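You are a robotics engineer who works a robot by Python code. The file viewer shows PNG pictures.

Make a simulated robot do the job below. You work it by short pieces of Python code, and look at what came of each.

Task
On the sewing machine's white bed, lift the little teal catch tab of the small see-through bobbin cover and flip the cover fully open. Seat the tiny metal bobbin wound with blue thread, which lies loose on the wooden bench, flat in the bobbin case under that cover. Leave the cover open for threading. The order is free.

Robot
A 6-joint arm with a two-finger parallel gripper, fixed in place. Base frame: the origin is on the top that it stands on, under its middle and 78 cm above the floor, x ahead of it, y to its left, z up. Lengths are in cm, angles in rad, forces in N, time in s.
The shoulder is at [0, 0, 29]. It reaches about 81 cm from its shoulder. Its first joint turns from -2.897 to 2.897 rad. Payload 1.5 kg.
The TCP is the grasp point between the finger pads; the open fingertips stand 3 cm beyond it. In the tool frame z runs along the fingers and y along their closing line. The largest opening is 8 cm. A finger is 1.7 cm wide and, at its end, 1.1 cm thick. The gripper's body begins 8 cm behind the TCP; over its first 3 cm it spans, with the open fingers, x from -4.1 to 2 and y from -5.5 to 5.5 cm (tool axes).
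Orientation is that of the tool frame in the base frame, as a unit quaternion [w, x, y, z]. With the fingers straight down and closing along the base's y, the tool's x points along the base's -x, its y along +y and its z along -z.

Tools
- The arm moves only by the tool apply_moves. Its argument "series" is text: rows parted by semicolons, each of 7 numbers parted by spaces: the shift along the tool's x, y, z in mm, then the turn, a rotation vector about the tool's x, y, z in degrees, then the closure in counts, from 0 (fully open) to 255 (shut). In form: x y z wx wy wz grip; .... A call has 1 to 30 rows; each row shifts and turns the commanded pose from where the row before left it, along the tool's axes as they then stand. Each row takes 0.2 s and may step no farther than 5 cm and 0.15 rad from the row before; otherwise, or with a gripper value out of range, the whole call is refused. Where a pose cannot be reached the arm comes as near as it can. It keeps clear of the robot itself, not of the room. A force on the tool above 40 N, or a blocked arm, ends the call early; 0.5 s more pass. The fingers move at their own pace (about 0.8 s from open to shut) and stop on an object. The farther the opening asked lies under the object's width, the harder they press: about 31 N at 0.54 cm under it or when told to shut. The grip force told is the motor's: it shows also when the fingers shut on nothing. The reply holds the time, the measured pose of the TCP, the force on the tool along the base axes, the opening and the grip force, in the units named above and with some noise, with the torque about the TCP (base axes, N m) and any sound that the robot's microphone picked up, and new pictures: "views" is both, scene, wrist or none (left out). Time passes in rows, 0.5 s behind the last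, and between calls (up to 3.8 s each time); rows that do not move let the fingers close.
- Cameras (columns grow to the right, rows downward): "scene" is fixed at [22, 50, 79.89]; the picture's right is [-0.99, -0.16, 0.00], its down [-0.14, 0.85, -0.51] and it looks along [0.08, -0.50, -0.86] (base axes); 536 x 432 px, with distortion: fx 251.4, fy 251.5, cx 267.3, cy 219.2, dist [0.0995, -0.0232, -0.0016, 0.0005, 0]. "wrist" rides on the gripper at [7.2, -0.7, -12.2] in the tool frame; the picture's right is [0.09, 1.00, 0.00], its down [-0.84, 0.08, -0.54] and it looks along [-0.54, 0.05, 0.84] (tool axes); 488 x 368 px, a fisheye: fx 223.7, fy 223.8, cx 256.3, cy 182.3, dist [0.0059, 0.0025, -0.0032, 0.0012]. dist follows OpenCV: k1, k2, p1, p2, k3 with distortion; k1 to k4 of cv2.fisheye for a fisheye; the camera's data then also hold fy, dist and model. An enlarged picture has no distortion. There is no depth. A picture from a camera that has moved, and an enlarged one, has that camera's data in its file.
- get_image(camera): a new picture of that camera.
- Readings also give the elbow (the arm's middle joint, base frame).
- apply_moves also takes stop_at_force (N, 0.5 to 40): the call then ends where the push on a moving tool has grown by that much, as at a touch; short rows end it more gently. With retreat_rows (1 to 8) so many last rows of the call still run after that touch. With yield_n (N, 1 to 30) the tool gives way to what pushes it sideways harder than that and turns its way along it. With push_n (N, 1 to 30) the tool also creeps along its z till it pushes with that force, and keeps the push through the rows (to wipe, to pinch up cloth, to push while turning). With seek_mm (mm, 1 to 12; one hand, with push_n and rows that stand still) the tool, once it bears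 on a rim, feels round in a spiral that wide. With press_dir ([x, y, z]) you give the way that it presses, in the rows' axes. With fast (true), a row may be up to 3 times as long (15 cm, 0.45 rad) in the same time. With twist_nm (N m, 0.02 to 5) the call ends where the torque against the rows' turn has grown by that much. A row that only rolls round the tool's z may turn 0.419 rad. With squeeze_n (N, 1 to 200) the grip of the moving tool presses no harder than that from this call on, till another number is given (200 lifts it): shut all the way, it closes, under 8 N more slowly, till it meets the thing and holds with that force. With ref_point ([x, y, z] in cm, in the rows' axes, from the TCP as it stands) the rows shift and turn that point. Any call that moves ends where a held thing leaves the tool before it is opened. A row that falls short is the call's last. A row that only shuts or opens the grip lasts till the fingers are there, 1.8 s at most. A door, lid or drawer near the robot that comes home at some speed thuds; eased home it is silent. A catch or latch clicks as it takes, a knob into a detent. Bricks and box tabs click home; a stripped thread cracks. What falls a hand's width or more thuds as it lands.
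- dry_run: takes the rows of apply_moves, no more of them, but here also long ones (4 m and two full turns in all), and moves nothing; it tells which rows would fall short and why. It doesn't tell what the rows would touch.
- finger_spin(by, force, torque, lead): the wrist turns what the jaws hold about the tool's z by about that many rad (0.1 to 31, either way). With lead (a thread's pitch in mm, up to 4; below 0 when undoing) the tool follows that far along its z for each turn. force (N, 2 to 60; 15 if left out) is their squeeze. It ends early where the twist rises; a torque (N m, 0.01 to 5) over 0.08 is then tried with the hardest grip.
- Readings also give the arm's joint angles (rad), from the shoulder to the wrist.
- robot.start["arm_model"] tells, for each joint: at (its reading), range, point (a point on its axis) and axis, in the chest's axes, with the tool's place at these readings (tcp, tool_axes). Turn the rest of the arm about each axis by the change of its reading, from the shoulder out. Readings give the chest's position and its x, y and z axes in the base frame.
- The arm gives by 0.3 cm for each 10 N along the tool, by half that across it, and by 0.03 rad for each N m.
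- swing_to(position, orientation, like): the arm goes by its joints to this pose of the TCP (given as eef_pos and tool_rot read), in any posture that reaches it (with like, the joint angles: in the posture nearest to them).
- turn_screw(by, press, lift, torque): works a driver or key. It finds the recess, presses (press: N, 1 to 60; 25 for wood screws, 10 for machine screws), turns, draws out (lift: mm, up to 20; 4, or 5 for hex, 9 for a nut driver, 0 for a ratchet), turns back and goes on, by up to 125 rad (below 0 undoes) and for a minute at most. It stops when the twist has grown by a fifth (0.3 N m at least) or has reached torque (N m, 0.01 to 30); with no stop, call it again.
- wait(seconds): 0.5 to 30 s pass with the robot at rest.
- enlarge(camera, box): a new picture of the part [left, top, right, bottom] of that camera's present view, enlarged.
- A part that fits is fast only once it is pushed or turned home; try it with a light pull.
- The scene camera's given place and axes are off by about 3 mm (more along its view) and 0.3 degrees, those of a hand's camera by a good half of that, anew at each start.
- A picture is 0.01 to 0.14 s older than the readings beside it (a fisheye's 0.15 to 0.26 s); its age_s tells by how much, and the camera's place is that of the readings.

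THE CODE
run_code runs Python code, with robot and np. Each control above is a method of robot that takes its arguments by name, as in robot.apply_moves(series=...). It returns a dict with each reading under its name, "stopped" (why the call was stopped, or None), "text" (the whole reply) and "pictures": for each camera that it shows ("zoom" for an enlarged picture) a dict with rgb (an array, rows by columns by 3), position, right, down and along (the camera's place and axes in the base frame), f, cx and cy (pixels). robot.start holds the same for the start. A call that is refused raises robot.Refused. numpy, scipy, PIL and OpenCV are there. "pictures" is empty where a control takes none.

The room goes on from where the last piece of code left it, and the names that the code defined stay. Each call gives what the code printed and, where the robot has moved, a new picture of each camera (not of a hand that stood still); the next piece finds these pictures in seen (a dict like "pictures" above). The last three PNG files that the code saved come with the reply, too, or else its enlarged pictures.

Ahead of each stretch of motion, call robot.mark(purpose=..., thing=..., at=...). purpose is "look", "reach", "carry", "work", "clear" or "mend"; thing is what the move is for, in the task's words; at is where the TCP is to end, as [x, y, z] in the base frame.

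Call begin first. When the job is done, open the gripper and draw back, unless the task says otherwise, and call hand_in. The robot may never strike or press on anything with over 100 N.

Request:
begin()

```text
The code runs in /workdir/runs/start0.
clock: 0.0
eef_pos: [33.71, 12.03, 36.37]
tool_rot: [0.001, 0.0, 1.0, 0.0]
contact_force: [-0.2, 0.3, 0.3]
ft_torque: [0.03, 0.02, 0.01]
grip_width: 7.98
gripper_force: 0.0
joint angles: [-0.344, 0.155, 0.0, 1.494, -0.562, 1.801, -0.218]
elbow: [7.05, 2.55, 58.34]
chest position: [0.07, 0.06, 28.99]
chest axes: [[1.0, 0.0004, 0.0], [-0.0004, 1.0, 0.0], [0.0, 0.0, 1.0]]
at 0 s; pictures: scene, wrist
```

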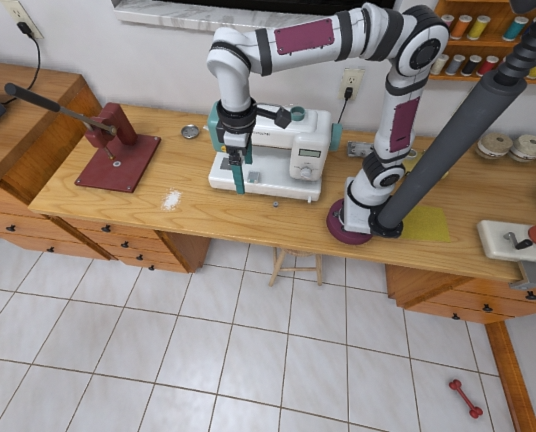

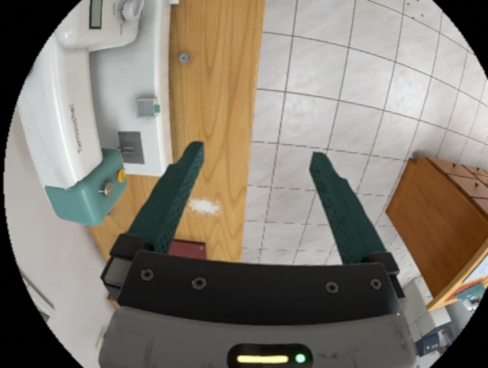

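```python
print(robot.start.keys())
print(robot.start['arm_model'])
for k,v in robot.start['pictures'].items():
    print(k,{a:b for a,b in v.items() if a!='rgb'})
from PIL import Image
def sv(p,name):
    Image.fromarray(np.asarray(p['rgb']).astype(np.uint8)).save(name)
def meta(p): return {a:b for a,b in p.items() if a!='rgb'}
z1=robot.enlarge(camera='scene',box=[200,130,320,220])['pictures']['zoom']; sv(z1,'z1.png'); print(meta(z1),z1['rgb'].shape)
z2=robot.enlarge(camera='wrist',box=[110,40,210,140])['pictures']['zoom']; sv(z2,'z2.png'); print(meta(z2),z2['rgb'].shape)
z3=robot.enlarge(camera='scene',box=[235,160,295,215])['pictures']['zoom']; sv(z3,'z3.png'); print(meta(z3),z3['rgb'].shape)
```

```text
dict_keys(['stopped', 'text', 'clock', 'eef_pos', 'tool_rot', 'contact_force', 'ft_torque', 'grip_width', 'gripper_force', 'joint angles', 'elbow', 'chest position', 'chest axes', 'pictures', 'arm_model'])
{'at': [-0.34313, 0.15533, 0.0, 1.49418, -0.56147, 1.80066, -0.21886], 'range': [[-2.86234, 2.86234], [-1.46608, 2.05949], [0.0, 0.0], [0.03491, 2.56563], [-2.86234, 2.86234], [-2.86234, 2.86234], [-3.00197, 3.00197]], 'point': [[0.0, 0.0, -10.0], [0.0, 0.0, 0.0], [1.31, 0.47, 8.9], [7.16, 2.56, 29.18], [15.8, 5.64, 31.46], [33.67, 12.03, 29.97], [33.67, 12.04, 22.97]], 'axis': [[0.0, 0.0, -1.0], [-0.3365, 0.9417, 0.0], [0.0, 0.0, 0.0], [-0.3365, 0.9417, 0.0], [0.9388, 0.3355, -0.0786], [0.1888, 0.8458, -0.499], [0.0003, 0.0014, -1.0]], 'slides': [False, False, False, False, False, False, False], 'tcp': [33.68, 12.06, 7.47], 'tool_axes': [[-1.0, 0.0008, -0.0003], [0.0008, 1.0, 0.0014], [0.0003, 0.0014, -1.0]]}
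scene {'position': array([22.  , 50.  , 79.89]), 'right': array([-0.9871, -0.16  ,  0.    ]), 'down': array([-0.1375,  0.8484, -0.5112]), 'along': array([ 0.0818, -0.5046, -0.8595]), 'f': 251.4, 'cx': 267.3, 'cy': 219.2, 'fy': 251.5, 'dist': array([ 0.0995, -0.0232, -0.0016,  0.0005,  0.    ]), 'model': 'radial', 'age_s': 0.071}
wrist {'position': array([26.41, 11.47, 48.4 ]), 'right': array([-0.0916,  0.9958,  0.0018]), 'down': array([0.8367, 0.076 , 0.5423]), 'along': array([ 0.54  ,  0.0511, -0.8402]), 'f': 223.7, 'cx': 256.3, 'cy': 182.3, 'fy': 223.8, 'dist': array([ 0.0059,  0.0025, -0.0032,  0.0012]), 'model': 'fisheye', 'age_s': 0.201}
{'position': array([22.  , 50.  , 79.89]), 'right': array([-0.9871, -0.16  ,  0.    ]), 'down': array([-0.1375,  0.8484, -0.5112]), 'along': array([ 0.0818, -0.5046, -0.8595]), 'f': 1129.0, 'cx': 300.4, 'cy': 412.5, 'age_s': 0.071} (434, 536, 3)
{'position': array([26.41, 11.47, 48.4 ]), 'right': array([-0.0916,  0.9958,  0.0018]), 'down': array([0.8367, 0.076 , 0.5423]), 'along': array([ 0.54  ,  0.0511, -0.8402]), 'f': 692.7, 'cx': 635.2, 'cy': 620.0, 'age_s': 0.201} (488, 488, 3)
{'position': array([22.  , 50.  , 79.89]), 'right': array([-0.9871, -0.16  ,  0.    ]), 'down': array([-0.1375,  0.8484, -0.5112]), 'along': array([ 0.0818, -0.5046, -0.8595]), 'f': 1998.4, 'cx': 286.0, 'cy': 467.1, 'age_s': 0.071} (434, 536, 3)
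at 0 s; pictures: z1.png, z2.png, z3.png
```

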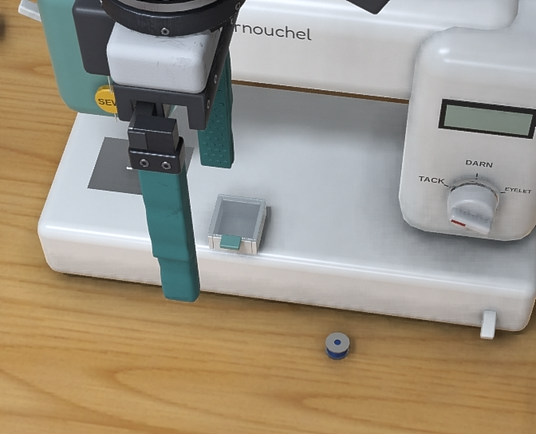

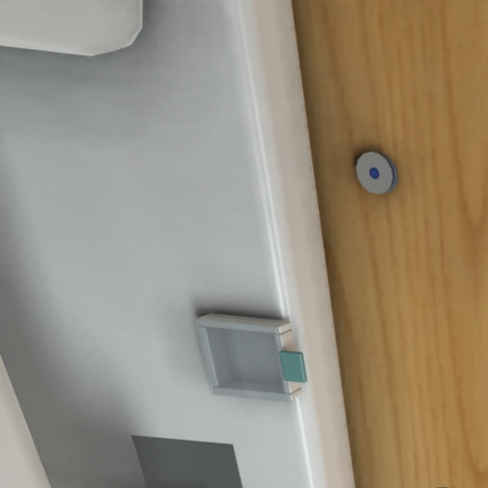

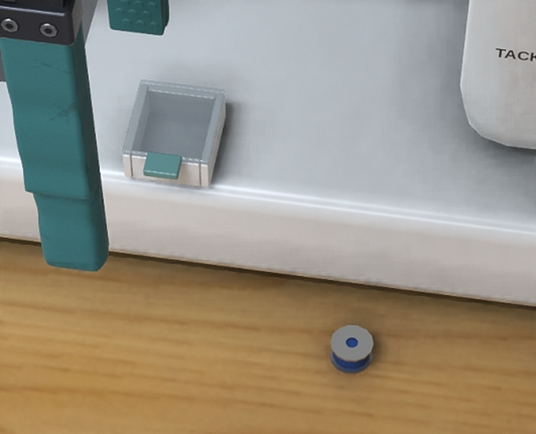

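```python
z4=robot.enlarge(camera='scene',box=[243,167,267,187])['pictures']['zoom']; sv(z4,'z4.png'); print(meta(z4),z4['rgb'].shape)
z5=robot.enlarge(camera='wrist',box=[131,89,166,124])['pictures']['zoom']; sv(z5,'z5.png'); print(meta(z5),z5['rgb'].shape)
z6=robot.enlarge(camera='wrist',box=[20,0,240,240])['pictures']['zoom']; sv(z6,'z6.png'); print(meta(z6),z6['rgb'].shape)
```

```text
{'position': array([22.  , 50.  , 79.89]), 'right': array([-0.9871, -0.16  ,  0.    ]), 'down': array([-0.1375,  0.8484, -0.5112]), 'along': array([ 0.0818, -0.5046, -0.8595]), 'f': 4220.0, 'cx': 474.0, 'cy': 921.9, 'age_s': 0.071} (434, 536, 3)
{'position': array([26.41, 11.47, 48.4 ]), 'right': array([-0.0916,  0.9958,  0.0018]), 'down': array([0.8367, 0.076 , 0.5423]), 'along': array([ 0.54  ,  0.0511, -0.8402]), 'f': 1820.5, 'cx': 1251.8, 'cy': 954.8, 'age_s': 0.201} (488, 488, 3)
{'position': array([26.41, 11.47, 48.4 ]), 'right': array([-0.0916,  0.9958,  0.0018]), 'down': array([0.8367, 0.076 , 0.5423]), 'along': array([ 0.54  ,  0.0511, -0.8402]), 'f': 188.6, 'cx': 404.2, 'cy': 404.2, 'age_s': 0.201} (488, 488, 3)
at 0 s; pictures: z4.png, z5.png, z6.png
```

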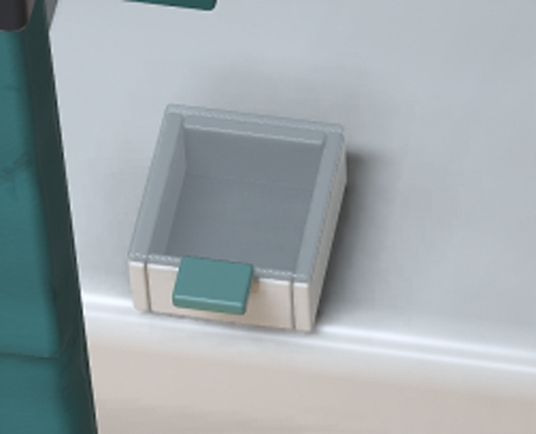

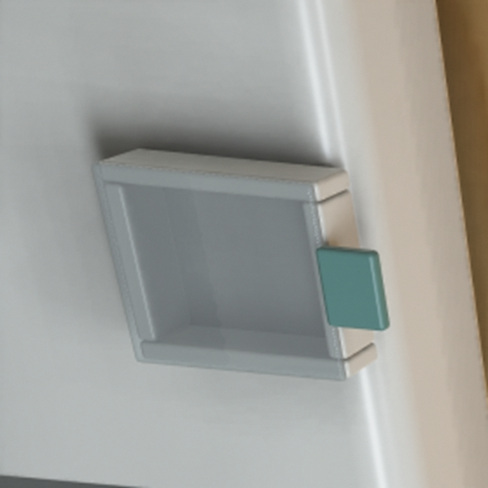

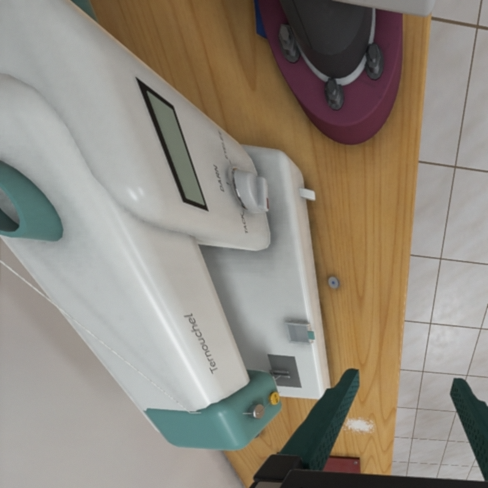

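```python
def ray(p,uv):
    d=np.array(p['right'])*(uv[0]-p['cx'])/p['f']+np.array(p['down'])*(uv[1]-p['cy'])/p['f']+np.array(p['along'])
    return np.array(p['position'],float), d/np.linalg.norm(d)
def tri(*obs):
    A=np.zeros((3,3));b=np.zeros(3);rs=[ray(p,uv) for p,uv in obs]
    for o,d in rs:
        M=np.eye(3)-np.outer(d,d);A+=M;b+=M@o
    X=np.linalg.solve(A,b)
    return X.round(2),[round(float(np.linalg.norm(np.cross(X-o,d))),2) for o,d in rs]
def onz(p,uv,z):
    o,d=ray(p,uv);return (o+d*(z-o[2])/d[2]).round(2)
def proj(p,X):
    v=np.array(X,float)-p['position'];z=v@p['along']
    return np.array([p['cx']+p['f']*(v@p['right'])/z,p['cy']+p['f']*(v@p['down'])/z])
for n,a,b in [('back+x',(168,104),(137,362)),('back-x',(345,125),(93,165)),('front-x',(310,277),(314,185)),('front+x',(130,255),(346,379)),
  ('tab back+x',(183,258),(329,324)),('tab back-x',(254,265),(316,248)),('tab fr+x',(174,301),(386,329)),('tab fr-x',(245,309),(374,252)),('bottom front -x',(312,332),(347,169)),('bottom front +x',(136,310),(378,360))]:
    print(n,tri((z4,a),(z5,b)))
print('bobbin',tri((z3,(351.5,342.5)),(z2,(374,173))))
print('plate',tri((z1,(193,145)),(z2,(132,436))))
z7=robot.enlarge(camera='scene',box=[266,197,286,213])['pictures']['zoom']; sv(z7,'z7.png'); print(meta(z7))
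z8=robot.enlarge(camera='wrist',box=[172,46,196,70])['pictures']['zoom']; sv(z8,'z8.png'); print(meta(z8))
z9=robot.enlarge(camera='scene',box=[190,85,360,225])['pictures']['zoom']; sv(z9,'z9.png'); print(meta(z9))
```

```text
back+x (array([ 38.64, -10.65,   9.77]), [0.05, 0.05])
back-x (array([ 34.71, -10.44,  10.04]), [0.08, 0.08])
front-x (array([34.72, -6.28,  9.9 ]), [0.08, 0.08])
front+x (array([38.63, -6.41,  9.7 ]), [0.05, 0.05])
tab back+x (array([37.54, -6.62,  9.58]), [0.06, 0.06])
tab back-x (array([35.98, -6.52,  9.76]), [0.07, 0.07])
tab fr+x (array([37.52, -5.47,  9.55]), [0.08, 0.08])
tab fr-x (array([35.98, -5.43,  9.62]), [0.07, 0.07])
bottom front -x (array([34.82, -6.56,  7.69]), [0.09, 0.09])
bottom front +x (array([38.71, -6.53,  7.74]), [0.1, 0.1])
bobbin (array([27.63, -3.23,  1.58]), [0.14, 0.14])
plate (array([ 42.01, -16.54,   8.63]), [0.1, 0.1])
{'position': array([22.  , 50.  , 79.89]), 'right': array([-0.9871, -0.16  ,  0.    ]), 'down': array([-0.1375,  0.8484, -0.5112]), 'along': array([ 0.0818, -0.5046, -0.8595]), 'f': 4220.0, 'cx': 121.8, 'cy': 454.9, 'age_s': 0.071}
{'position': array([26.41, 11.47, 48.4 ]), 'right': array([-0.0916,  0.9958,  0.0018]), 'down': array([0.8367, 0.076 , 0.5423]), 'along': array([ 0.54  ,  0.0511, -0.8402]), 'f': 1820.5, 'cx': 933.8, 'cy': 1426.6, 'age_s': 0.201}
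{'position': array([22.  , 50.  , 79.89]), 'right': array([-0.9871, -0.16  ,  0.    ]), 'down': array([-0.1375,  0.8484, -0.5112]), 'along': array([ 0.0818, -0.5046, -0.8595]), 'f': 800.3, 'cx': 244.3, 'cy': 415.4, 'age_s': 0.071}
at 0 s; pictures: z7.png, z8.png, z9.png
```

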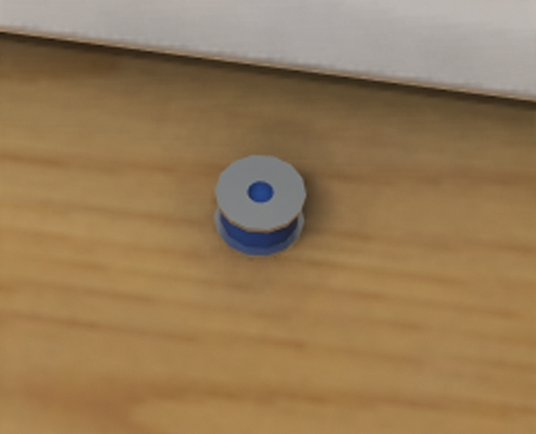

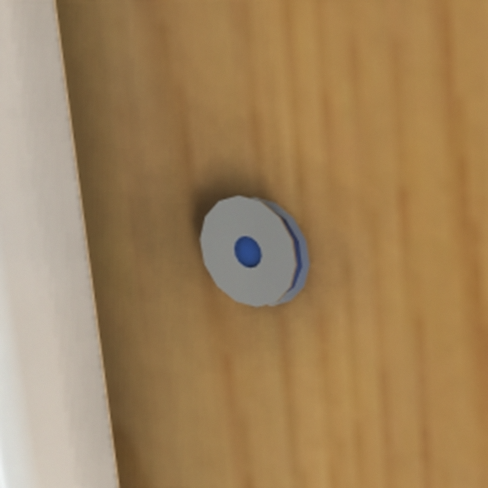

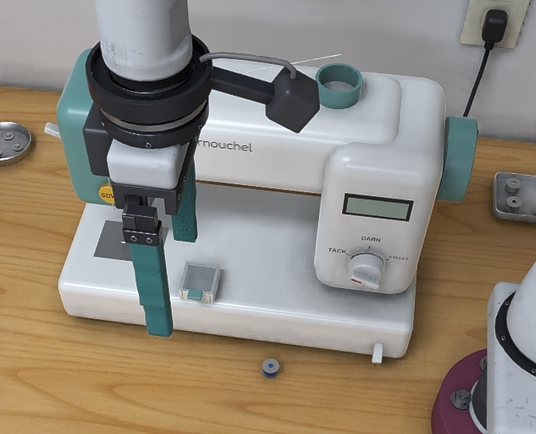

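```python
for n,a,b in [('lcd top+x',(345,194),(184,202)),('lcd top-x',(413,202),(136,77)),('lcd bot-x',(410,222),(176,109)),('lcd bot+x',(343,214),(208,210)),
 ('dial',(366,277),(266,195)),('sew',(108,193),(275,399)),('text l',(251,148),(189,316)),('lever',(378,360),(314,195)),('pillar corner',(320,282),(268,249))]:
    print(n,tri((z9,a),(z6,b)))
print('bobbin',tri((z7,(260.5,191.5)),(z8,(247.5,252))))
for z in (1.1,1.2,1.5): print(z,onz(z7,(260.5,191.5),z),onz(z8,(247.5,252),z))
print('bobbin edges',onz(z7,(216,191),1.15),onz(z7,(305.5,193),1.15),onz(z7,(260,231),1.15),onz(z7,(258,255),0))
print('bed foot',onz(z7,(0,30),0),onz(z7,(535,98),0),onz(z8,(57,0),0),onz(z8,(121,487),0))
print('bed top edge',onz(z4,(100,303),7.6),onz(z4,(535,358),7.6),onz(z5,(308,0),7.6),onz(z5,(386,487),7.6))
za=robot.enlarge(camera='wrist',box=[80,110,180,210])['pictures']['zoom']; sv(za,'za.png'); print(meta(za))
zb=robot.enlarge(camera='wrist',box=[130,120,390,280])['pictures']['zoom']; sv(zb,'zb.png'); print(meta(zb))
zc=robot.enlarge(camera='scene',box=[205,135,275,200])['pictures']['zoom']; sv(zc,'zc.png'); print(meta(zc))
```

```text
lcd top+x (array([ 21.78, -10.13,  22.84]), [0.19, 0.19])
lcd top-x (array([ 14.97, -10.41,  22.55]), [0.16, 0.16])
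lcd bot-x (array([ 14.84, -10.72,  19.34]), [0.32, 0.32])
lcd bot+x (array([ 21.7 , -10.08,  20.2 ]), [0.18, 0.18])
dial (array([18.64, -6.31, 15.25]), [0.43, 0.43])
sew (array([ 46.33, -10.29,  19.11]), [0.1, 0.1])
text l (array([30.83, -8.16, 29.17]), [0.03, 0.03])
lever (array([15.43, -4.51,  3.52]), [0.28, 0.28])
pillar corner (array([ 23.41, -12.28,   6.77]), [0.36, 0.36])
bobbin (array([27.63, -3.21,  1.62]), [0.15, 0.15])
1.1 [27.52 -3.58  1.1 ] [27.79 -3.36  1.1 ]
1.2 [27.51 -3.51  1.2 ] [27.78 -3.33  1.2 ]
1.5 [27.49 -3.31  1.5 ] [27.78 -3.23  1.5 ]
bobbin edges [28.5  -3.4   1.15] [26.51 -3.67  1.15] [27.37 -2.49  1.15] [27.4 -2.6  0. ]
bed foot [34.27 -7.88  0.  ] [21.68 -7.94 -0.  ] [23.67 -7.19  0.  ] [32.85 -7.21  0.  ]
bed top edge [39.46 -6.65  7.6 ] [29.85 -6.67  7.6 ] [31.8  -6.84  7.6 ] [41.75 -6.92  7.6 ]
{'position': array([26.41, 11.47, 48.4 ]), 'right': array([-0.0916,  0.9958,  0.0018]), 'down': array([0.8367, 0.076 , 0.5423]), 'along': array([ 0.54  ,  0.0511, -0.8402]), 'f': 704.3, 'cx': 738.3, 'cy': 339.7, 'age_s': 0.201}
{'position': array([26.41, 11.47, 48.4 ]), 'right': array([-0.0916,  0.9958,  0.0018]), 'down': array([0.8367, 0.076 , 0.5423]), 'along': array([ 0.54  ,  0.0511, -0.8402]), 'f': 344.7, 'cx': 234.9, 'cy': 207.7, 'age_s': 0.201}
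{'position': array([22.  , 50.  , 79.89]), 'right': array([-0.9871, -0.16  ,  0.    ]), 'down': array([-0.1375,  0.8484, -0.5112]), 'along': array([ 0.0818, -0.5046, -0.8595]), 'f': 1700.0, 'cx': 451.2, 'cy': 562.3, 'age_s': 0.071}
at 0 s; pictures: za.png, zb.png, zc.png
```

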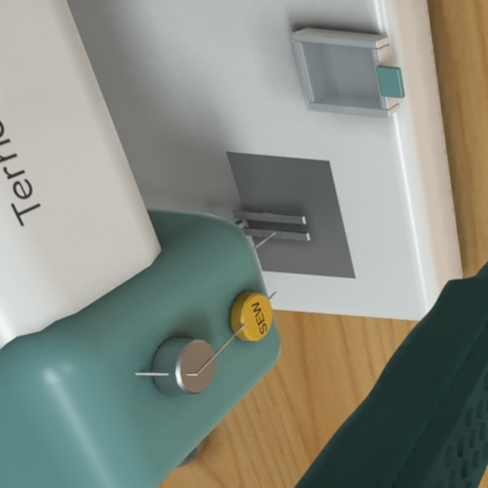

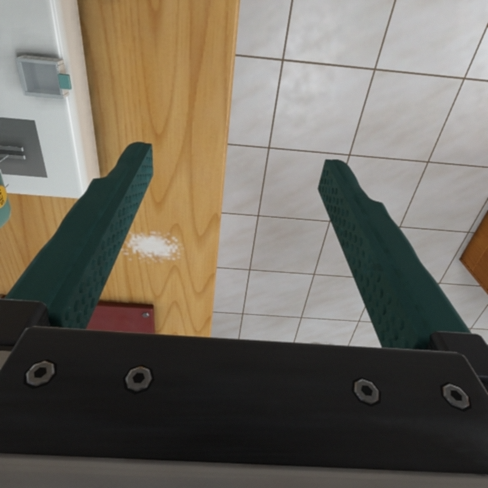

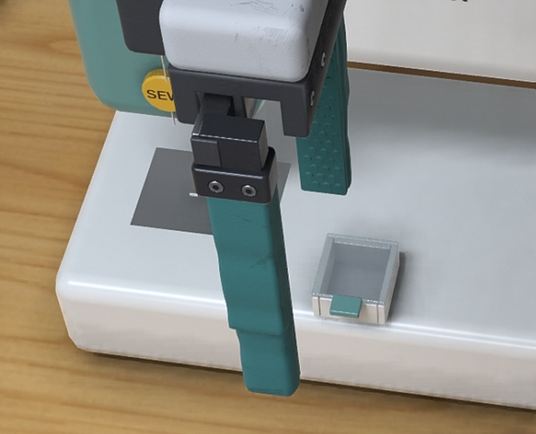

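```python
from scipy.spatial.transform import Rotation as Rot, Slerp
def q2R(q): return Rot.from_quat([q[1],q[2],q[3],q[0]])
def tiltR(a):
    a=np.radians(a)
    x=np.array([0,np.cos(a),-np.sin(a)]);z=np.array([0,-np.sin(a),-np.cos(a)]);y=np.cross(z,x)
    return Rot.from_matrix(np.c_[x,y,z])
S={'p':np.array([33.70,12.04,36.40]),'R':q2R([0,0,1,0]),'g':0}
def rows_from(poses):
    p,R=S['p'].copy(),S['R'];out=[]
    for (p2,R2,g) in poses:
        d=R.inv().apply(np.array(p2)-p)*10;w=np.degrees((R.inv()*R2).as_rotvec())
        assert np.linalg.norm(d)<=50 and np.linalg.norm(w)<=8.59,(d,w)
        out.append(' '.join('%.3f'%v for v in [*d,*w])+' %d'%round(g));p,R=np.array(p2,float),R2
    return '; '.join(out)
def ease(n,r=0.25):
    t=(np.arange(n)+.5)/n;v=np.minimum(1,np.minimum(t,1-t)/r);s=np.cumsum(v);return s/s[-1]
def line(p1,R1,g1,n,p0=None,R0=None,g0=None,r=0.25):
    p0=S['p'] if p0 is None else np.array(p0,float);R0=S['R'] if R0 is None else R0;g0=S['g'] if g0 is None else g0
    sl=Slerp([0,1],Rot.concatenate([R0,R1]))
    return [(p0+(np.array(p1)-p0)*s,sl(min(1,s)),g0+(g1-g0)*s) for s in ease(n,r)]
def run(poses,**kw):
    r=robot.apply_moves(series=rows_from(poses),**kw)
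    print(r['text'])
    if r['stopped']:
        print('STOPPED',r['stopped']);S['p']=np.array(r['eef_pos'],float);S['R']=q2R(r['tool_rot'])
    else:
        S['p']=np.array(poses[-1][0],float);S['R']=poses[-1][1]
    S['g']=poses[-1][2]
    print('cmd',S['p'].round(2),'err',(np.array(r['eef_pos'])-S['p']).round(2),np.degrees((q2R(r['tool_rot'])*S['R'].inv()).as_rotvec()).round(2))
    return r
P=line([36.7,0.0,12.5],tiltR(50),255,17)
print(robot.dry_run(series=rows_from(P))['text'])
```

```text
every row is in reach
at 0 s; pictures: scene, wrist
```

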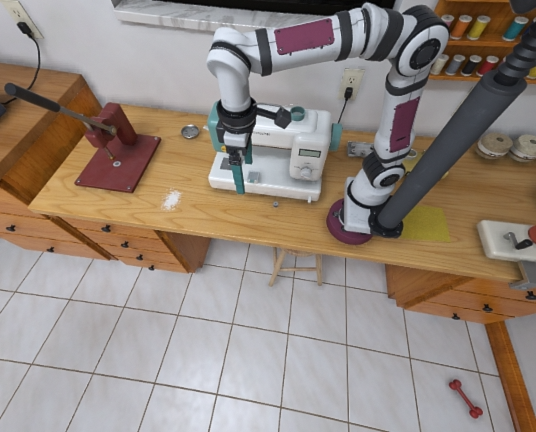

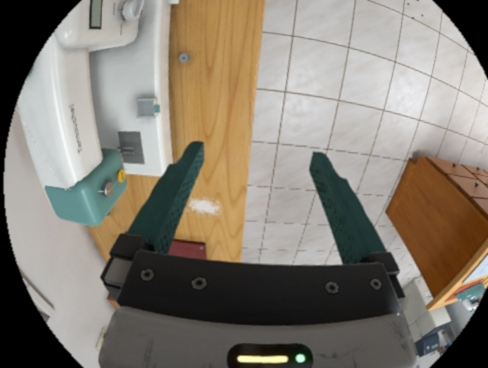

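```python
robot.mark(purpose='reach',thing='teal catch tab of the bobbin cover',at=[36.7,-3.15,9.9])
r=run(P)
w1=robot.enlarge(camera='wrist',box=[190,90,310,200])['pictures']['zoom']; sv(w1,'w1.png'); print(meta(w1))
w2=robot.enlarge(camera='wrist',box=[90,40,420,300])['pictures']['zoom']; sv(w2,'w2.png'); print(meta(w2))
s1=robot.enlarge(camera='scene',box=[230,162,285,212])['pictures']['zoom']; sv(s1,'s1.png'); print(meta(s1))
```

```text
clock: 3.9
eef_pos: [36.51, 0.0, 12.51]
tool_rot: [0.297, 0.641, 0.641, -0.299]
contact_force: [0.6, 0.2, -1.0]
ft_torque: [0.02, 0.02, 0.01]
grip_width: 0.0
gripper_force: 24.1
joint angles: [-0.44, 0.754, 0.0, 1.81, -1.241, 1.422, 2.173]
elbow: [20.62, 9.5, 48.81]
joints allow a turn about the tool's z of: [0.698, -5.061]
chest position: [0.07, 0.06, 28.99]
chest axes: [[1.0, 0.0, 0.0], [0.0, 1.0, 0.0], [0.0, 0.0, 1.0]]
cmd [36.7  0.  12.5] err [-0.19  0.    0.01] [ 0.13  0.15 -0.07]
{'position': array([36.  , 14.11, 14.69]), 'right': array([ 0.9958,  0.0559, -0.0735]), 'down': array([ 0.08  , -0.1266,  0.9887]), 'along': array([ 0.0459, -0.9904, -0.1305]), 'f': 835.6, 'cx': 270.6, 'cy': 398.2, 'age_s': 0.219}
{'position': array([36.  , 14.11, 14.69]), 'right': array([ 0.9958,  0.0559, -0.0735]), 'down': array([ 0.08  , -0.1266,  0.9887]), 'along': array([ 0.0459, -0.9904, -0.1305]), 'f': 221.6, 'cx': 247.0, 'cy': 267.8, 'age_s': 0.219}
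{'position': array([22.  , 50.  , 79.89]), 'right': array([-0.9871, -0.16  ,  0.    ]), 'down': array([-0.1375,  0.8484, -0.5112]), 'along': array([ 0.0818, -0.5046, -0.8595]), 'f': 2197.3, 'cx': 353.3, 'cy': 496.3, 'age_s': 0.088}
at 4 s; pictures: scene, wrist, w1.png, w2.png, s1.png
```

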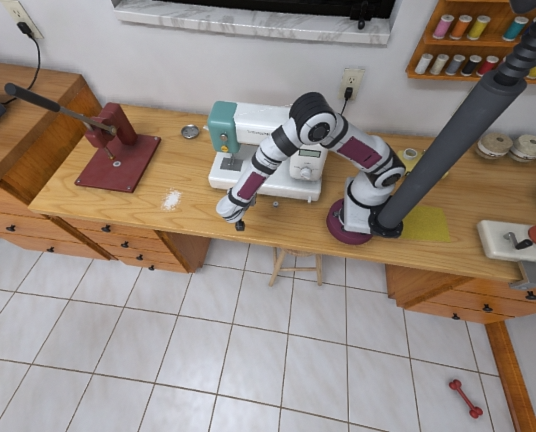

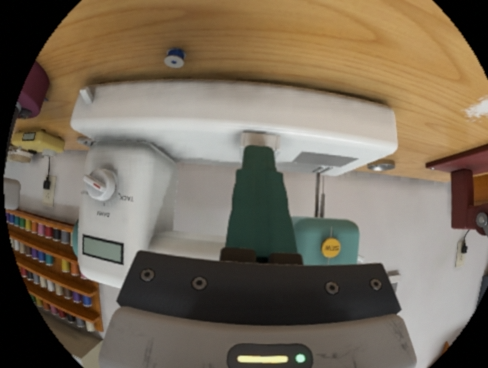

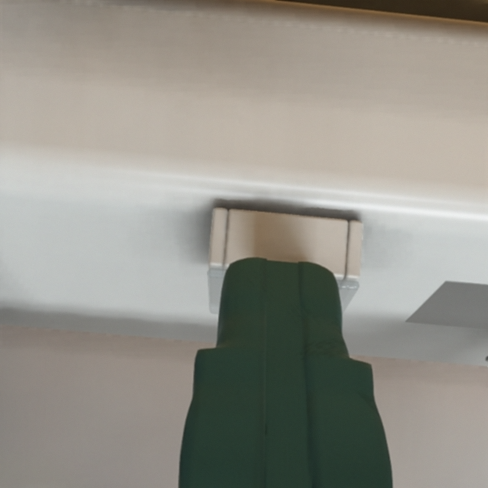

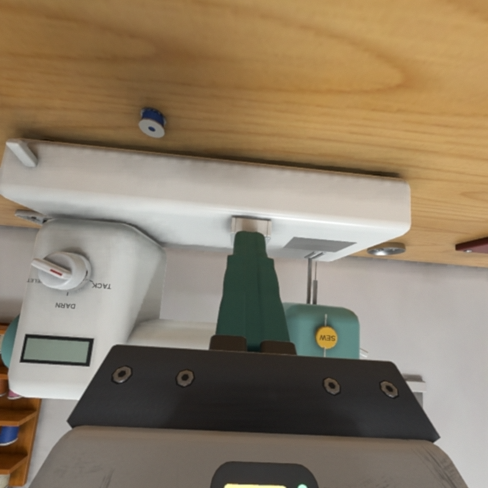

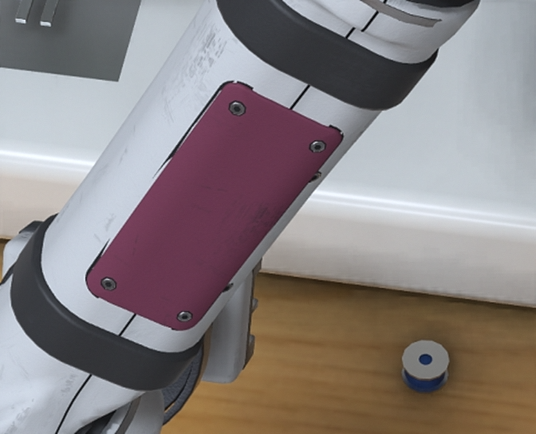

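```python
w3=robot.enlarge(camera='wrist',box=[235,120,285,165])['pictures']['zoom']; sv(w3,'w3.png'); print(meta(w3))
w4=robot.enlarge(camera='wrist',box=[158,42,192,76])['pictures']['zoom']; sv(w4,'w4.png'); print(meta(w4))
s2=robot.enlarge(camera='scene',box=[200,92,300,182])['pictures']['zoom']; sv(s2,'s2.png'); print(meta(s2))
```

```text
{'position': array([36.  , 14.11, 14.69]), 'right': array([ 0.9958,  0.0559, -0.0735]), 'down': array([ 0.08  , -0.1266,  0.9887]), 'along': array([ 0.0459, -0.9904, -0.1305]), 'f': 1820.5, 'cx': 212.3, 'cy': 575.5, 'age_s': 0.219}
{'position': array([36.  , 14.11, 14.69]), 'right': array([ 0.9958,  0.0559, -0.0735]), 'down': array([ 0.08  , -0.1266,  0.9887]), 'along': array([ 0.0459, -0.9904, -0.1305]), 'f': 1820.5, 'cx': 1035.1, 'cy': 1438.1, 'age_s': 0.219}
{'position': array([22.  , 50.  , 79.89]), 'right': array([-0.9871, -0.16  ,  0.    ]), 'down': array([-0.1375,  0.8484, -0.5112]), 'along': array([ 0.0818, -0.5046, -0.8595]), 'f': 1250.9, 'cx': 352.8, 'cy': 616.9, 'age_s': 0.088}
at 4 s; pictures: w3.png, w4.png, s2.png
```

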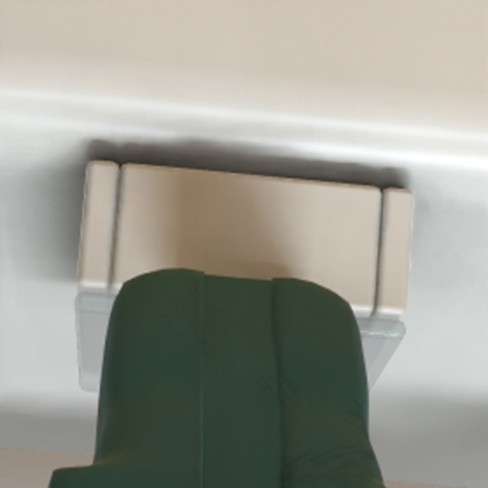

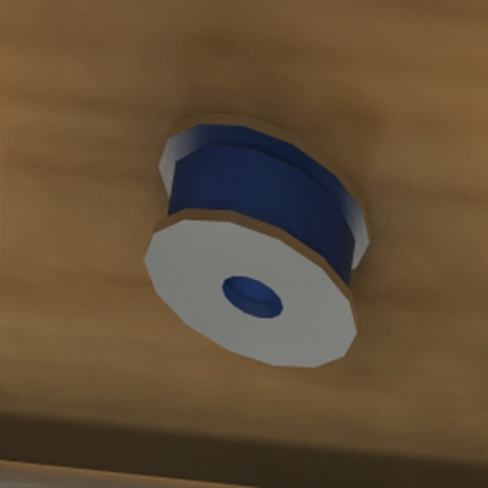

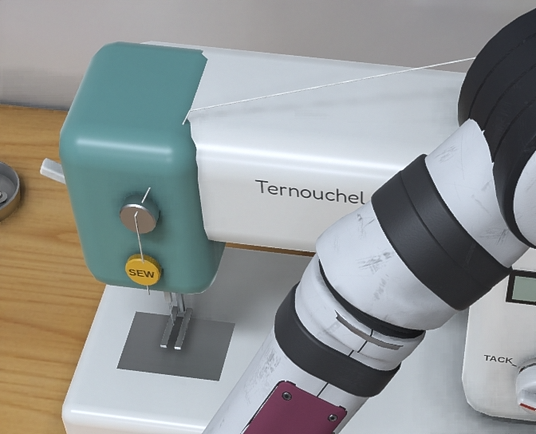

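```python
def t3(n,s,a,b):
    print(n,'all',tri(s,a,b),'w-w',tri(a,b),'s-w',tri(s,b))
t3('bottom front -x',(z4,(312,332)),(z5,(347,169)),(w3,(87,160)))
t3('bottom front +x',(z4,(136,310)),(z5,(378,360)),(w3,(414,190)))
t3('lid front -x',(z4,(310,277)),(z5,(314,185)),(w3,(76,309)))
t3('lid front +x',(z4,(130,255)),(z5,(346,379)),(w3,(405,336)))
t3('lid back -x',(z4,(345,125)),(z5,(93,165)),(w3,(80,391)))
t3('bobbin',(z7,(260.5,191.5)),(z8,(247.5,252)),(w4,(252.5,297)))
t3('sew',(s2,(141,273)),(za,(258,318)),(w2,(326,338)))
t3('lcd bot+x',(z9,(343,214)),(z6,(208,210)),(w2,(94,338)))
t3('lcd top+x',(z9,(345,194)),(z6,(184,202)),(w2,(89,367)))
t3('plate front -x',(s2,(220,381)),(za,(330,161)),(w1,(445,281)))
for y in (-11,-11.5,-12,-12.5,-13):
    def ony(p,uv,y):
        o,d=ray(p,uv);return (o+d*(y-o[1])/d[1]).round(2)
    print(y,'arm low edge',ony(s2,(210,238),y),ony(za,(160,250),y),ony(w2,(170,320),y),'T',ony(s2,(262,180),y),ony(za,(16,214),y))
# fingertip in the tool frame
Rm=q2R(r['tool_rot']);pm=np.array(r['eef_pos'])
for xx in (0.85,0.6,0,-0.85):
    print(xx,[proj(w3,pm+Rm.apply([xx,yy,3])).round(0) for yy in (-1.1,0,1.1)])
```

```text
bottom front -x all (array([35.  , -6.95,  7.03]), [0.18, 0.09, 0.11]) w-w (array([35.08, -6.87,  7.05]), [0.04, 0.04]) s-w (array([34.98, -7.19,  6.9 ]), [0.12, 0.12])
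bottom front +x all (array([38.94, -6.92,  7.07]), [0.2, 0.09, 0.11]) w-w (array([39.04, -6.87,  7.06]), [0.02, 0.02]) s-w (array([38.94, -7.09,  6.96]), [0.15, 0.15])
lid front -x all (array([34.99, -6.9 ,  8.9 ]), [0.22, 0.13, 0.14]) w-w (array([35.08, -6.77,  8.9 ]), [0.06, 0.06]) s-w (array([34.99, -7.22,  8.76]), [0.14, 0.14])
lid front +x all (array([38.92, -6.9 ,  8.89]), [0.19, 0.09, 0.14]) w-w (array([38.99, -6.82,  8.87]), [0.05, 0.05]) s-w (array([38.95, -7.13,  8.78]), [0.14, 0.14])
lid back -x all (array([ 35.  , -11.27,   8.88]), [0.21, 0.13, 0.11]) w-w (array([ 35.08, -11.14,   8.88]), [0.03, 0.03]) s-w (array([ 34.98, -11.56,   8.76]), [0.12, 0.12])
bobbin all (array([27.71, -3.49,  1.11]), [0.21, 0.15, 0.14]) w-w (array([27.84, -3.36,  1.22]), [0.07, 0.07]) s-w (array([27.6 , -3.9 ,  0.77]), [0.09, 0.09])
sew all (array([ 46.45, -10.55,  18.54]), [0.07, 0.09, 0.05]) w-w (array([ 46.43, -10.49,  18.52]), [0.05, 0.05]) s-w (array([ 46.46, -10.67,  18.53]), [0.01, 0.01])
lcd bot+x all (array([ 21.75, -10.32,  20.  ]), [0.21, 0.19, 0.15]) w-w (array([ 21.9 , -10.16,  19.98]), [0.1, 0.1]) s-w (array([ 21.67, -10.53,  20.03]), [0.12, 0.12])
lcd top+x all (array([ 21.83, -10.19,  22.82]), [0.21, 0.19, 0.12]) w-w (array([ 21.97, -10.04,  22.78]), [0.07, 0.07]) s-w (array([ 21.74, -10.38,  22.88]), [0.1, 0.1])
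plate front -x all (array([ 42.41, -11.62,   7.11]), [0.19, 0.1, 0.09]) w-w (array([ 42.48, -11.55,   7.09]), [0.0, 0.0]) s-w (array([ 42.42, -11.84,   7.01]), [0.12, 0.12])
-11 arm low edge [ 41.38 -11.    22.06] [ 41.13 -11.    22.04] [ 29.21 -11.    17.78] T [ 37.57 -11.    27.26] [ 37.48 -11.    26.96]
-11.5 arm low edge [ 41.54 -11.5   21.59] [ 41.46 -11.5   21.45] [ 29.07 -11.5   17.84] T [ 37.7  -11.5   26.83] [ 37.73 -11.5   26.48]
-12 arm low edge [ 41.7  -12.    21.11] [ 41.79 -12.    20.86] [ 28.94 -12.    17.9 ] T [ 37.83 -12.    26.4 ] [ 37.97 -12.    26.  ]
-12.5 arm low edge [ 41.85 -12.5   20.64] [ 42.12 -12.5   20.28] [ 28.8  -12.5   17.96] T [ 37.95 -12.5   25.97] [ 38.22 -12.5   25.52]
-13 arm low edge [ 42.01 -13.    20.17] [ 42.44 -13.    19.69] [ 28.67 -13.    18.03] T [ 38.08 -13.    25.54] [ 38.46 -13.    25.05]
0.85 [array([ 86., 269.]), array([208., 279.]), array([330., 289.])]
0.6 [array([ 84., 294.]), array([206., 305.]), array([326., 315.])]
0 [array([ 81., 354.]), array([200., 364.]), array([318., 374.])]
-0.85 [array([ 76., 435.]), array([192., 445.]), array([307., 454.])]
at 4 s; pictures: none, as the robot has not moved
```

```python
from scipy.optimize import least_squares
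poses={0:(np.array(robot.start['eef_pos'],float),q2R(robot.start['tool_rot'])),1:(pm.copy(),Rm)}
OBS=[]
def add(n,*l):
    for p,k,uv in l: OBS.append((n,p,k,np.array(uv,float)))
add('bf-',(z4,'s',(312,332)),(z5,0,(347,169)),(w3,1,(87,160)))
add('bf+',(z4,'s',(136,310)),(z5,0,(378,360)),(w3,1,(414,190)))
add('lf-',(z4,'s',(310,277)),(z5,0,(314,185)),(w3,1,(76,309)))
add('lf+',(z4,'s',(130,255)),(z5,0,(346,379)),(w3,1,(405,336)))
add('lb-',(z4,'s',(345,125)),(z5,0,(93,165)),(w3,1,(80,391)))
add('lb+',(z4,'s',(168,104)),(z5,0,(137,362)))
add('tf+',(z4,'s',(173,302)),(z5,0,(386,330)))
add('tf-',(z4,'s',(245,310)),(z5,0,(374,252)))
add('bob',(z7,'s',(260.5,191.5)),(z8,0,(247.5,252)),(w4,1,(252.5,297)))
add('sew',(s2,'s',(141,273)),(za,0,(258,318)),(w2,1,(326,338)))
add('plate',(s2,'s',(220,381)),(za,0,(330,161)),(w1,1,(445,281)))
TOBS=[('seam',w3,1,(238.5,276)),('tl',zb,0,(151,143)),('tr',zb,0,(326,159))]
SAMEZ=[('lb+','lb-',0),('lf+','lf-',0),('lb-','lf-',0),('tf+','tf-',0),('bf-','bf+',0),('plate','bf+',0)]
def cam(p,k,x):
    C=np.array(p['position'],float);M=np.c_[p['right'],p['down'],p['along']]
    if k=='s': C=C+x['s'][:3];M=Rot.from_rotvec(x['s'][3:]).as_matrix()@M
    else:
        R=poses[k][1];e=x.get(k,np.zeros(6))
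        C=C+R.apply(x['w'][:3])+e[:3];M=Rot.from_rotvec(R.apply(x['w'][3:])+e[3:]).as_matrix()@M
    q=dict(p);q['position']=C;q['right'],q['down'],q['along']=M.T;return q
def BA():
    names=sorted({o[0] for o in OBS});ks=['s','w']+list(poses)
    X0=np.concatenate([tri(*[(o[1],o[3]) for o in OBS if o[0]==n])[0] for n in names])
    def un(v):
        x={k:v[6*i:6*i+6] for i,k in enumerate(ks)};o=6*len(ks)
        return x,{n:v[o+3*i:o+3*i+3] for i,n in enumerate(names)},v[-1]
    def f(v):
        x,X,xt=un(v);res=[x['s']/[.3,.3,.4,.005,.005,.005],x['w']/[.17,.17,.2,.003,.003,.003],[(xt-.8)/.1]]
        for k in poses: res.append(x[k]/[.05,.05,.05,.002,.002,.002])
        for n,p,k,uv in OBS: res.append((proj(cam(p,k,x),X[n])-uv)/(1 if n=='bob' else 2))
        for n,p,k,uv in TOBS:
            t={'seam':[xt,0,3],'tl':[xt,-4,3],'tr':[xt,4,3]}[n]
            res.append((proj(cam(p,k,x),poses[k][0]+poses[k][1].apply(t))-uv)/(p['f']/300))
        for a,b,d in SAMEZ: res.append([(X[a][2]-X[b][2]-d)/.03])
        res.append([(X['tf+'][2]-X['lf+'][2])/.1,(X['bob'][2]-1.15)/.1])
        return np.concatenate(res)
    sol=least_squares(f,np.r_[np.zeros(6*len(ks)),X0,.8]);x,X,xt=un(sol.x)
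    print('cost',sol.cost,'xt',xt)
    for k in x: print(k,x[k].round(4))
    for n in X: print(n,X[n].round(2))
    return x,X
cx_,X=BA()
c4=cam(w4,1,cx_)
b=X['bob']
for z in (0,0.1,b[2]-.1,b[2]):
    print(z,[proj(c4,[b[0]+1.02*np.cos(t),b[1]+1.02*np.sin(t),z]).round(0) for t in np.radians([0,45,90,135,180,270])])
c3=cam(w3,1,cx_)
for uv in [(87,160),(121,164),(382,188),(414,190),(78,292),(76,309),(405,320),(405,336)]: print(uv,ony(c3,uv,X['bf-'][1]))
cs=cam(z4,'s',cx_)
for uv in [(173,302),(173,307),(245,310),(244,315)]: print(uv,ony(cs,uv,X['tf-'][1]))
```

```text
cost 11.03399386936984 xt 0.8992085539894485
s [ 0.051  -0.2391 -0.4872 -0.0008 -0.0021 -0.0014]
w [-0.0578 -0.2181  0.1335  0.0007  0.0021  0.0008]
0 [-0.0082 -0.0146 -0.0201 -0.0006  0.0015 -0.0007]
1 [-0.0043  0.0004  0.0177 -0.0006  0.      0.0004]
bf+ [38.84 -7.12  6.96]
bf- [34.88 -7.11  6.96]
bob [27.63 -3.61  1.11]
lb+ [ 38.83 -11.43   8.81]
lb- [ 34.88 -11.4    8.81]
lf+ [38.82 -7.09  8.8 ]
lf- [34.89 -7.06  8.81]
plate [ 42.29 -11.85   6.97]
sew [ 46.35 -10.72  18.42]
tf+ [37.67 -6.05  8.76]
tf- [36.1  -6.05  8.76]
0 [array([365., 212.]), array([313., 151.]), array([229., 118.]), array([167., 135.]), array([167., 190.]), array([300., 275.])]
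0.1 [array([364., 220.]), array([312., 160.]), array([227., 127.]), array([166., 144.]), array([165., 199.]), array([299., 284.])]
1.0054367574621432 [array([354., 299.]), array([300., 242.]), array([215., 210.]), array([153., 226.]), array([153., 278.]), array([288., 359.])]
1.1054367574621433 [array([352., 308.]), array([299., 251.]), array([214., 219.]), array([152., 235.]), array([152., 286.]), array([287., 367.])]
(87, 160) [34.87 -7.11  6.96]
(121, 164) [35.28 -7.11  6.97]
(382, 188) [38.44 -7.11  6.98]
(414, 190) [38.83 -7.11  6.97]
(78, 292) [34.9  -7.11  8.59]
(76, 309) [34.89 -7.11  8.8 ]
(405, 320) [38.82 -7.11  8.59]
(405, 336) [38.83 -7.11  8.79]
(173, 302) [37.67 -6.05  8.71]
(173, 307) [37.68 -6.05  8.54]
(245, 310) [36.1  -6.05  8.75]
(244, 315) [36.13 -6.05  8.57]
at 4 s; pictures: none, as the robot has not moved
```

```python
def tcpC(x,y,z,a=50):  # TCP that puts the fingertips' upper edge at (x,y,z)
    return np.array([x,y,z])-tiltR(a).apply([-0.85,0,3])
def bez(pts,s):
    pts=[np.array(p,float) for p in pts]
    while len(pts)>1: pts=[a+(b-a)*s for a,b in zip(pts,pts[1:])]
    return pts[0]
XC=37.0
ctrl=[S['p'],tcpC(XC,-4.9,7.8),tcpC(XC,-6.65,7.8)]
P=[(bez(ctrl,s),tiltR(50),255) for s in ease(8)]
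r=run(P,stop_at_force=4)
w5=robot.enlarge(camera='wrist',box=[215,115,305,205])['pictures']['zoom']; sv(w5,'w5.png'); print(meta(w5))
s3=robot.enlarge(camera='scene',box=[230,162,285,212])['pictures']['zoom']; sv(s3,'s3.png')
```

```text
clock: 6.6
eef_pos: [36.98, -3.81, 9.13]
tool_rot: [0.297, 0.641, 0.641, -0.299]
contact_force: [0.4, 0.2, 0.2]
ft_torque: [0.01, 0.01, -0.07]
grip_width: 0.0
gripper_force: 24.0
joint angles: [-0.347, 0.822, 0.0, 1.85, -1.299, 1.292, 2.279]
elbow: [22.64, 8.14, 47.22]
joints allow a turn about the tool's z of: [0.698, -5.236]
chest position: [0.07, 0.06, 28.99]
chest axes: [[1.0, 0.0, 0.0], [0.0, 1.0, 0.0], [0.0, 0.0, 1.0]]
cmd [37.   -3.81  9.08] err [-0.02 -0.    0.05] [ 0.13  0.15 -0.07]
{'position': array([36.28, 10.16, 11.29]), 'right': array([ 0.9957,  0.0588, -0.0722]), 'down': array([ 0.0791, -0.1261,  0.9888]), 'along': array([ 0.0491, -0.9902, -0.1303]), 'f': 1159.6, 'cx': 223.1, 'cy': 366.8, 'age_s': 0.217}
at 7 s; pictures: scene, wrist, w5.png, s3.png
```

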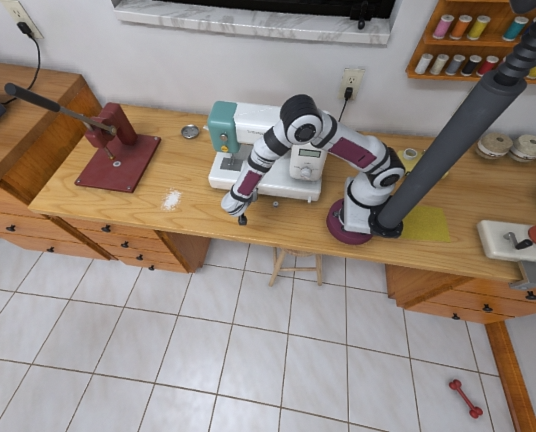

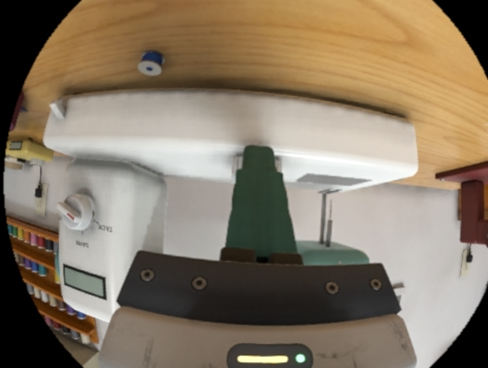

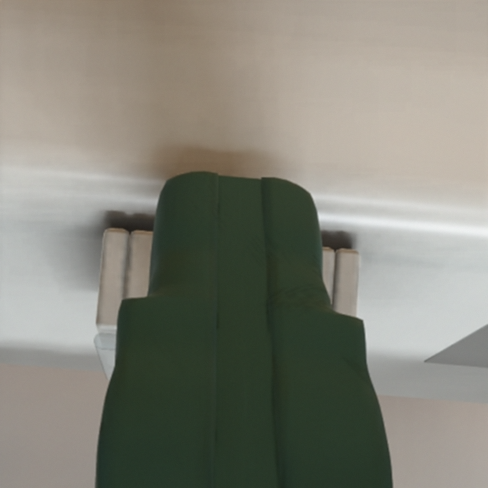

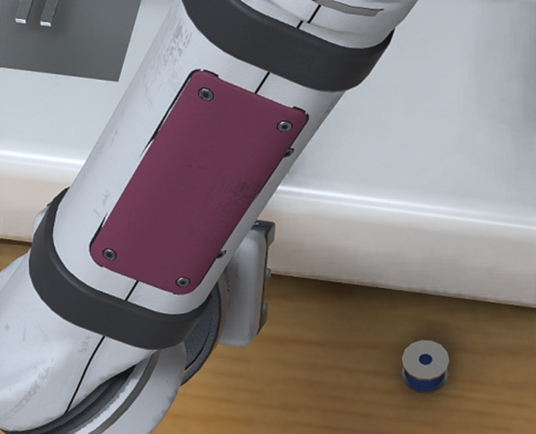

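```python
poses[2]=(np.array(r['eef_pos'],float),q2R(r['tool_rot']))
w6=robot.enlarge(camera='wrist',box=[132,45,170,83])['pictures']['zoom']
HY,HZ=-11.4,8.65
XC=36.92
def arcC(th,rad): return HY+rad*np.cos(np.radians(th)),HZ+rad*np.sin(np.radians(th))
robot.mark(purpose='work',thing='teal catch tab of the bobbin cover',at=[float(v) for v in tcpC(XC,*arcC(100,4.4)).round(1)])
P=[]
for s in ease(12,.2):
    th=-10+70*s;rad=np.interp(th,[-10,0,30,60],[4.83,4.76,4.7,4.5])
    P.append((tcpC(XC,*arcC(th,rad)),tiltR(50),255))
r=run(P,stop_at_force=14)
w7=robot.enlarge(camera='wrist',box=[205,80,315,190])['pictures']['zoom']; sv(w7,'w7.png'); print(meta(w7))
s3=robot.enlarge(camera='scene',box=[225,150,285,205])['pictures']['zoom']; sv(s3,'s3.png'); sv(w6,'w6.png')
```

```text
clock: 9.8
eef_pos: [36.82, -6.29, 13.83]
tool_rot: [0.297, 0.641, 0.641, -0.299]
contact_force: [0.4, -0.8, 0.1]
ft_torque: [-0.01, -0.01, 0.03]
grip_width: 0.0
gripper_force: 23.8
joint angles: [-0.286, 0.675, 0.0, 1.906, -1.319, 1.326, 2.168]
elbow: [20.25, 6.07, 50.69]
joints allow a turn about the tool's z of: [0.698, -5.061]
chest position: [0.07, 0.06, 28.99]
chest axes: [[1.0, 0.0, 0.0], [0.0, 1.0, 0.0], [0.0, 0.0, 1.0]]
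cmd [36.92 -6.31 13.82] err [-0.1   0.02  0.01] [ 0.13  0.15 -0.07]
{'position': array([36.32,  7.69, 16.03]), 'right': array([ 0.9957,  0.0582, -0.0726]), 'down': array([ 0.0795, -0.1275,  0.9887]), 'along': array([ 0.0484, -0.9901, -0.1316]), 'f': 902.5, 'cx': 226.6, 'cy': 455.3, 'age_s': 0.204}
at 10 s; pictures: scene, wrist, w7.png, s3.png, w6.png
```

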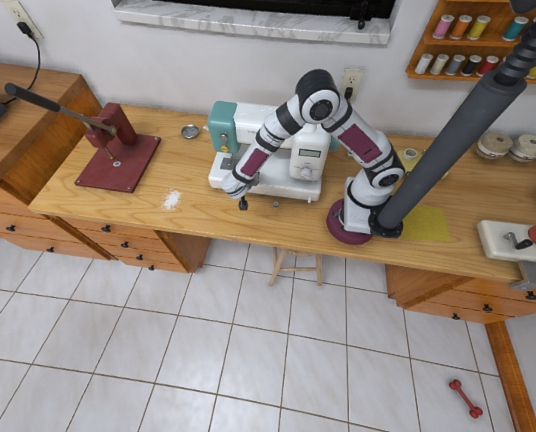

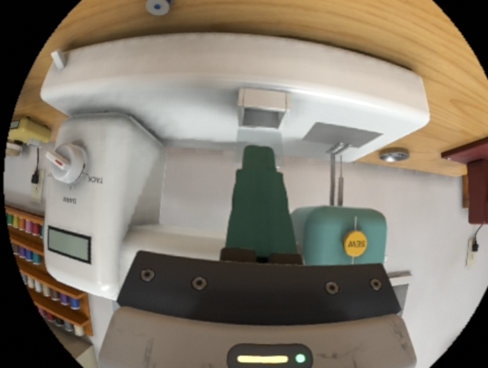

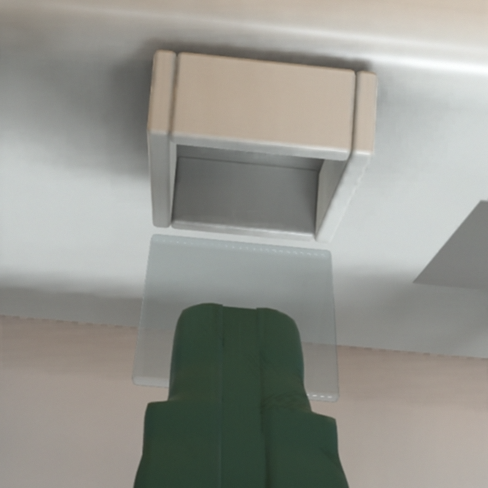

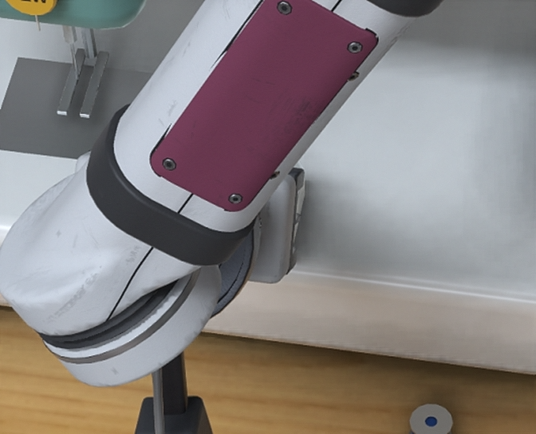

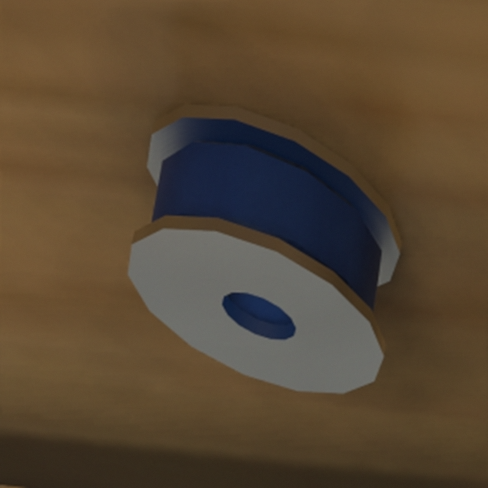

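```python
poses[3]=(np.array(r['eef_pos'],float),q2R(r['tool_rot']))
w8=robot.enlarge(camera='wrist',box=[232,80,297,140])['pictures']['zoom']; sv(w8,'w8.png'); print(meta(w8))
add('bob',(w6,2,(259,316)))
add('bf-',(w5,2,(104,228)),(w7,3,(154,50)))
add('bf+',(w5,2,(360,250)),(w7,3,(378,73)))
cx_,X=BA()
def onx(p,uv,x):
    o,d=ray(p,uv);return (o+d*(x-o[0])/d[0]).round(2)
def edge(p,k,uv1,uv2,W=3.96):
    c=cam(p,k,cx_)
    f=lambda v: np.r_[proj(c,[v[0]-W/2,v[1],v[2]])-uv1,proj(c,[v[0]+W/2,v[1],v[2]])-uv2]
    s=least_squares(f,[36.9,-10,10]);return s.x.round(2),round(s.cost,1)
print('free edge',edge(w7,3,(131.5,383),(339.5,401)))
print('hinge edge',edge(w7,3,(151,234),(331.5,251)))
print('wall back top',edge(w7,3,(152,226),(332,242)))
print('wall front top',edge(w7,3,(147,133),(375,154)))
```

```text
{'position': array([36.32,  7.69, 16.03]), 'right': array([ 0.9957,  0.0582, -0.0726]), 'down': array([ 0.0795, -0.1275,  0.9887]), 'along': array([ 0.0484, -0.9901, -0.1316]), 'f': 1550.4, 'cx': 181.3, 'cy': 777.4, 'age_s': 0.204}
cost 18.20351305900015 xt 0.8992291574160642
s [ 0.0469 -0.2056 -0.3872 -0.0012 -0.0018 -0.001 ]
w [-0.0093 -0.2417  0.0769  0.0017  0.0017  0.0003]
0 [ 0.0019  0.0031 -0.0178 -0.0008  0.0013 -0.0004]
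1 [ 0.0225 -0.0854  0.0005 -0.0016 -0.0007  0.0021]
2 [ 0.0019  0.1002  0.0098  0.0011  0.0002 -0.0007]
3 [-0.0483 -0.0041 -0.0027  0.      0.0007 -0.0012]
bf+ [38.87 -7.21  6.94]
bf- [34.9  -7.21  6.94]
bob [27.63 -3.69  1.08]
lb+ [ 38.86 -11.52   8.8 ]
lb- [ 34.91 -11.49   8.81]
lf+ [38.85 -7.17  8.79]
lf- [34.91 -7.15  8.81]
plate [ 42.35 -11.96   6.95]
sew [ 46.4  -10.79  18.45]
tf+ [37.69 -6.13  8.75]
tf- [36.12 -6.14  8.75]
free edge (array([36.89, -9.14, 12.51]), np.float64(0.1))
hinge edge (array([ 36.88, -11.26,   8.75]), np.float64(0.0))
wall back top (array([ 36.88, -11.3 ,   8.54]), np.float64(0.1))
wall front top (array([36.91, -7.08,  8.54]), np.float64(0.3))
at 10 s; pictures: w8.png
```

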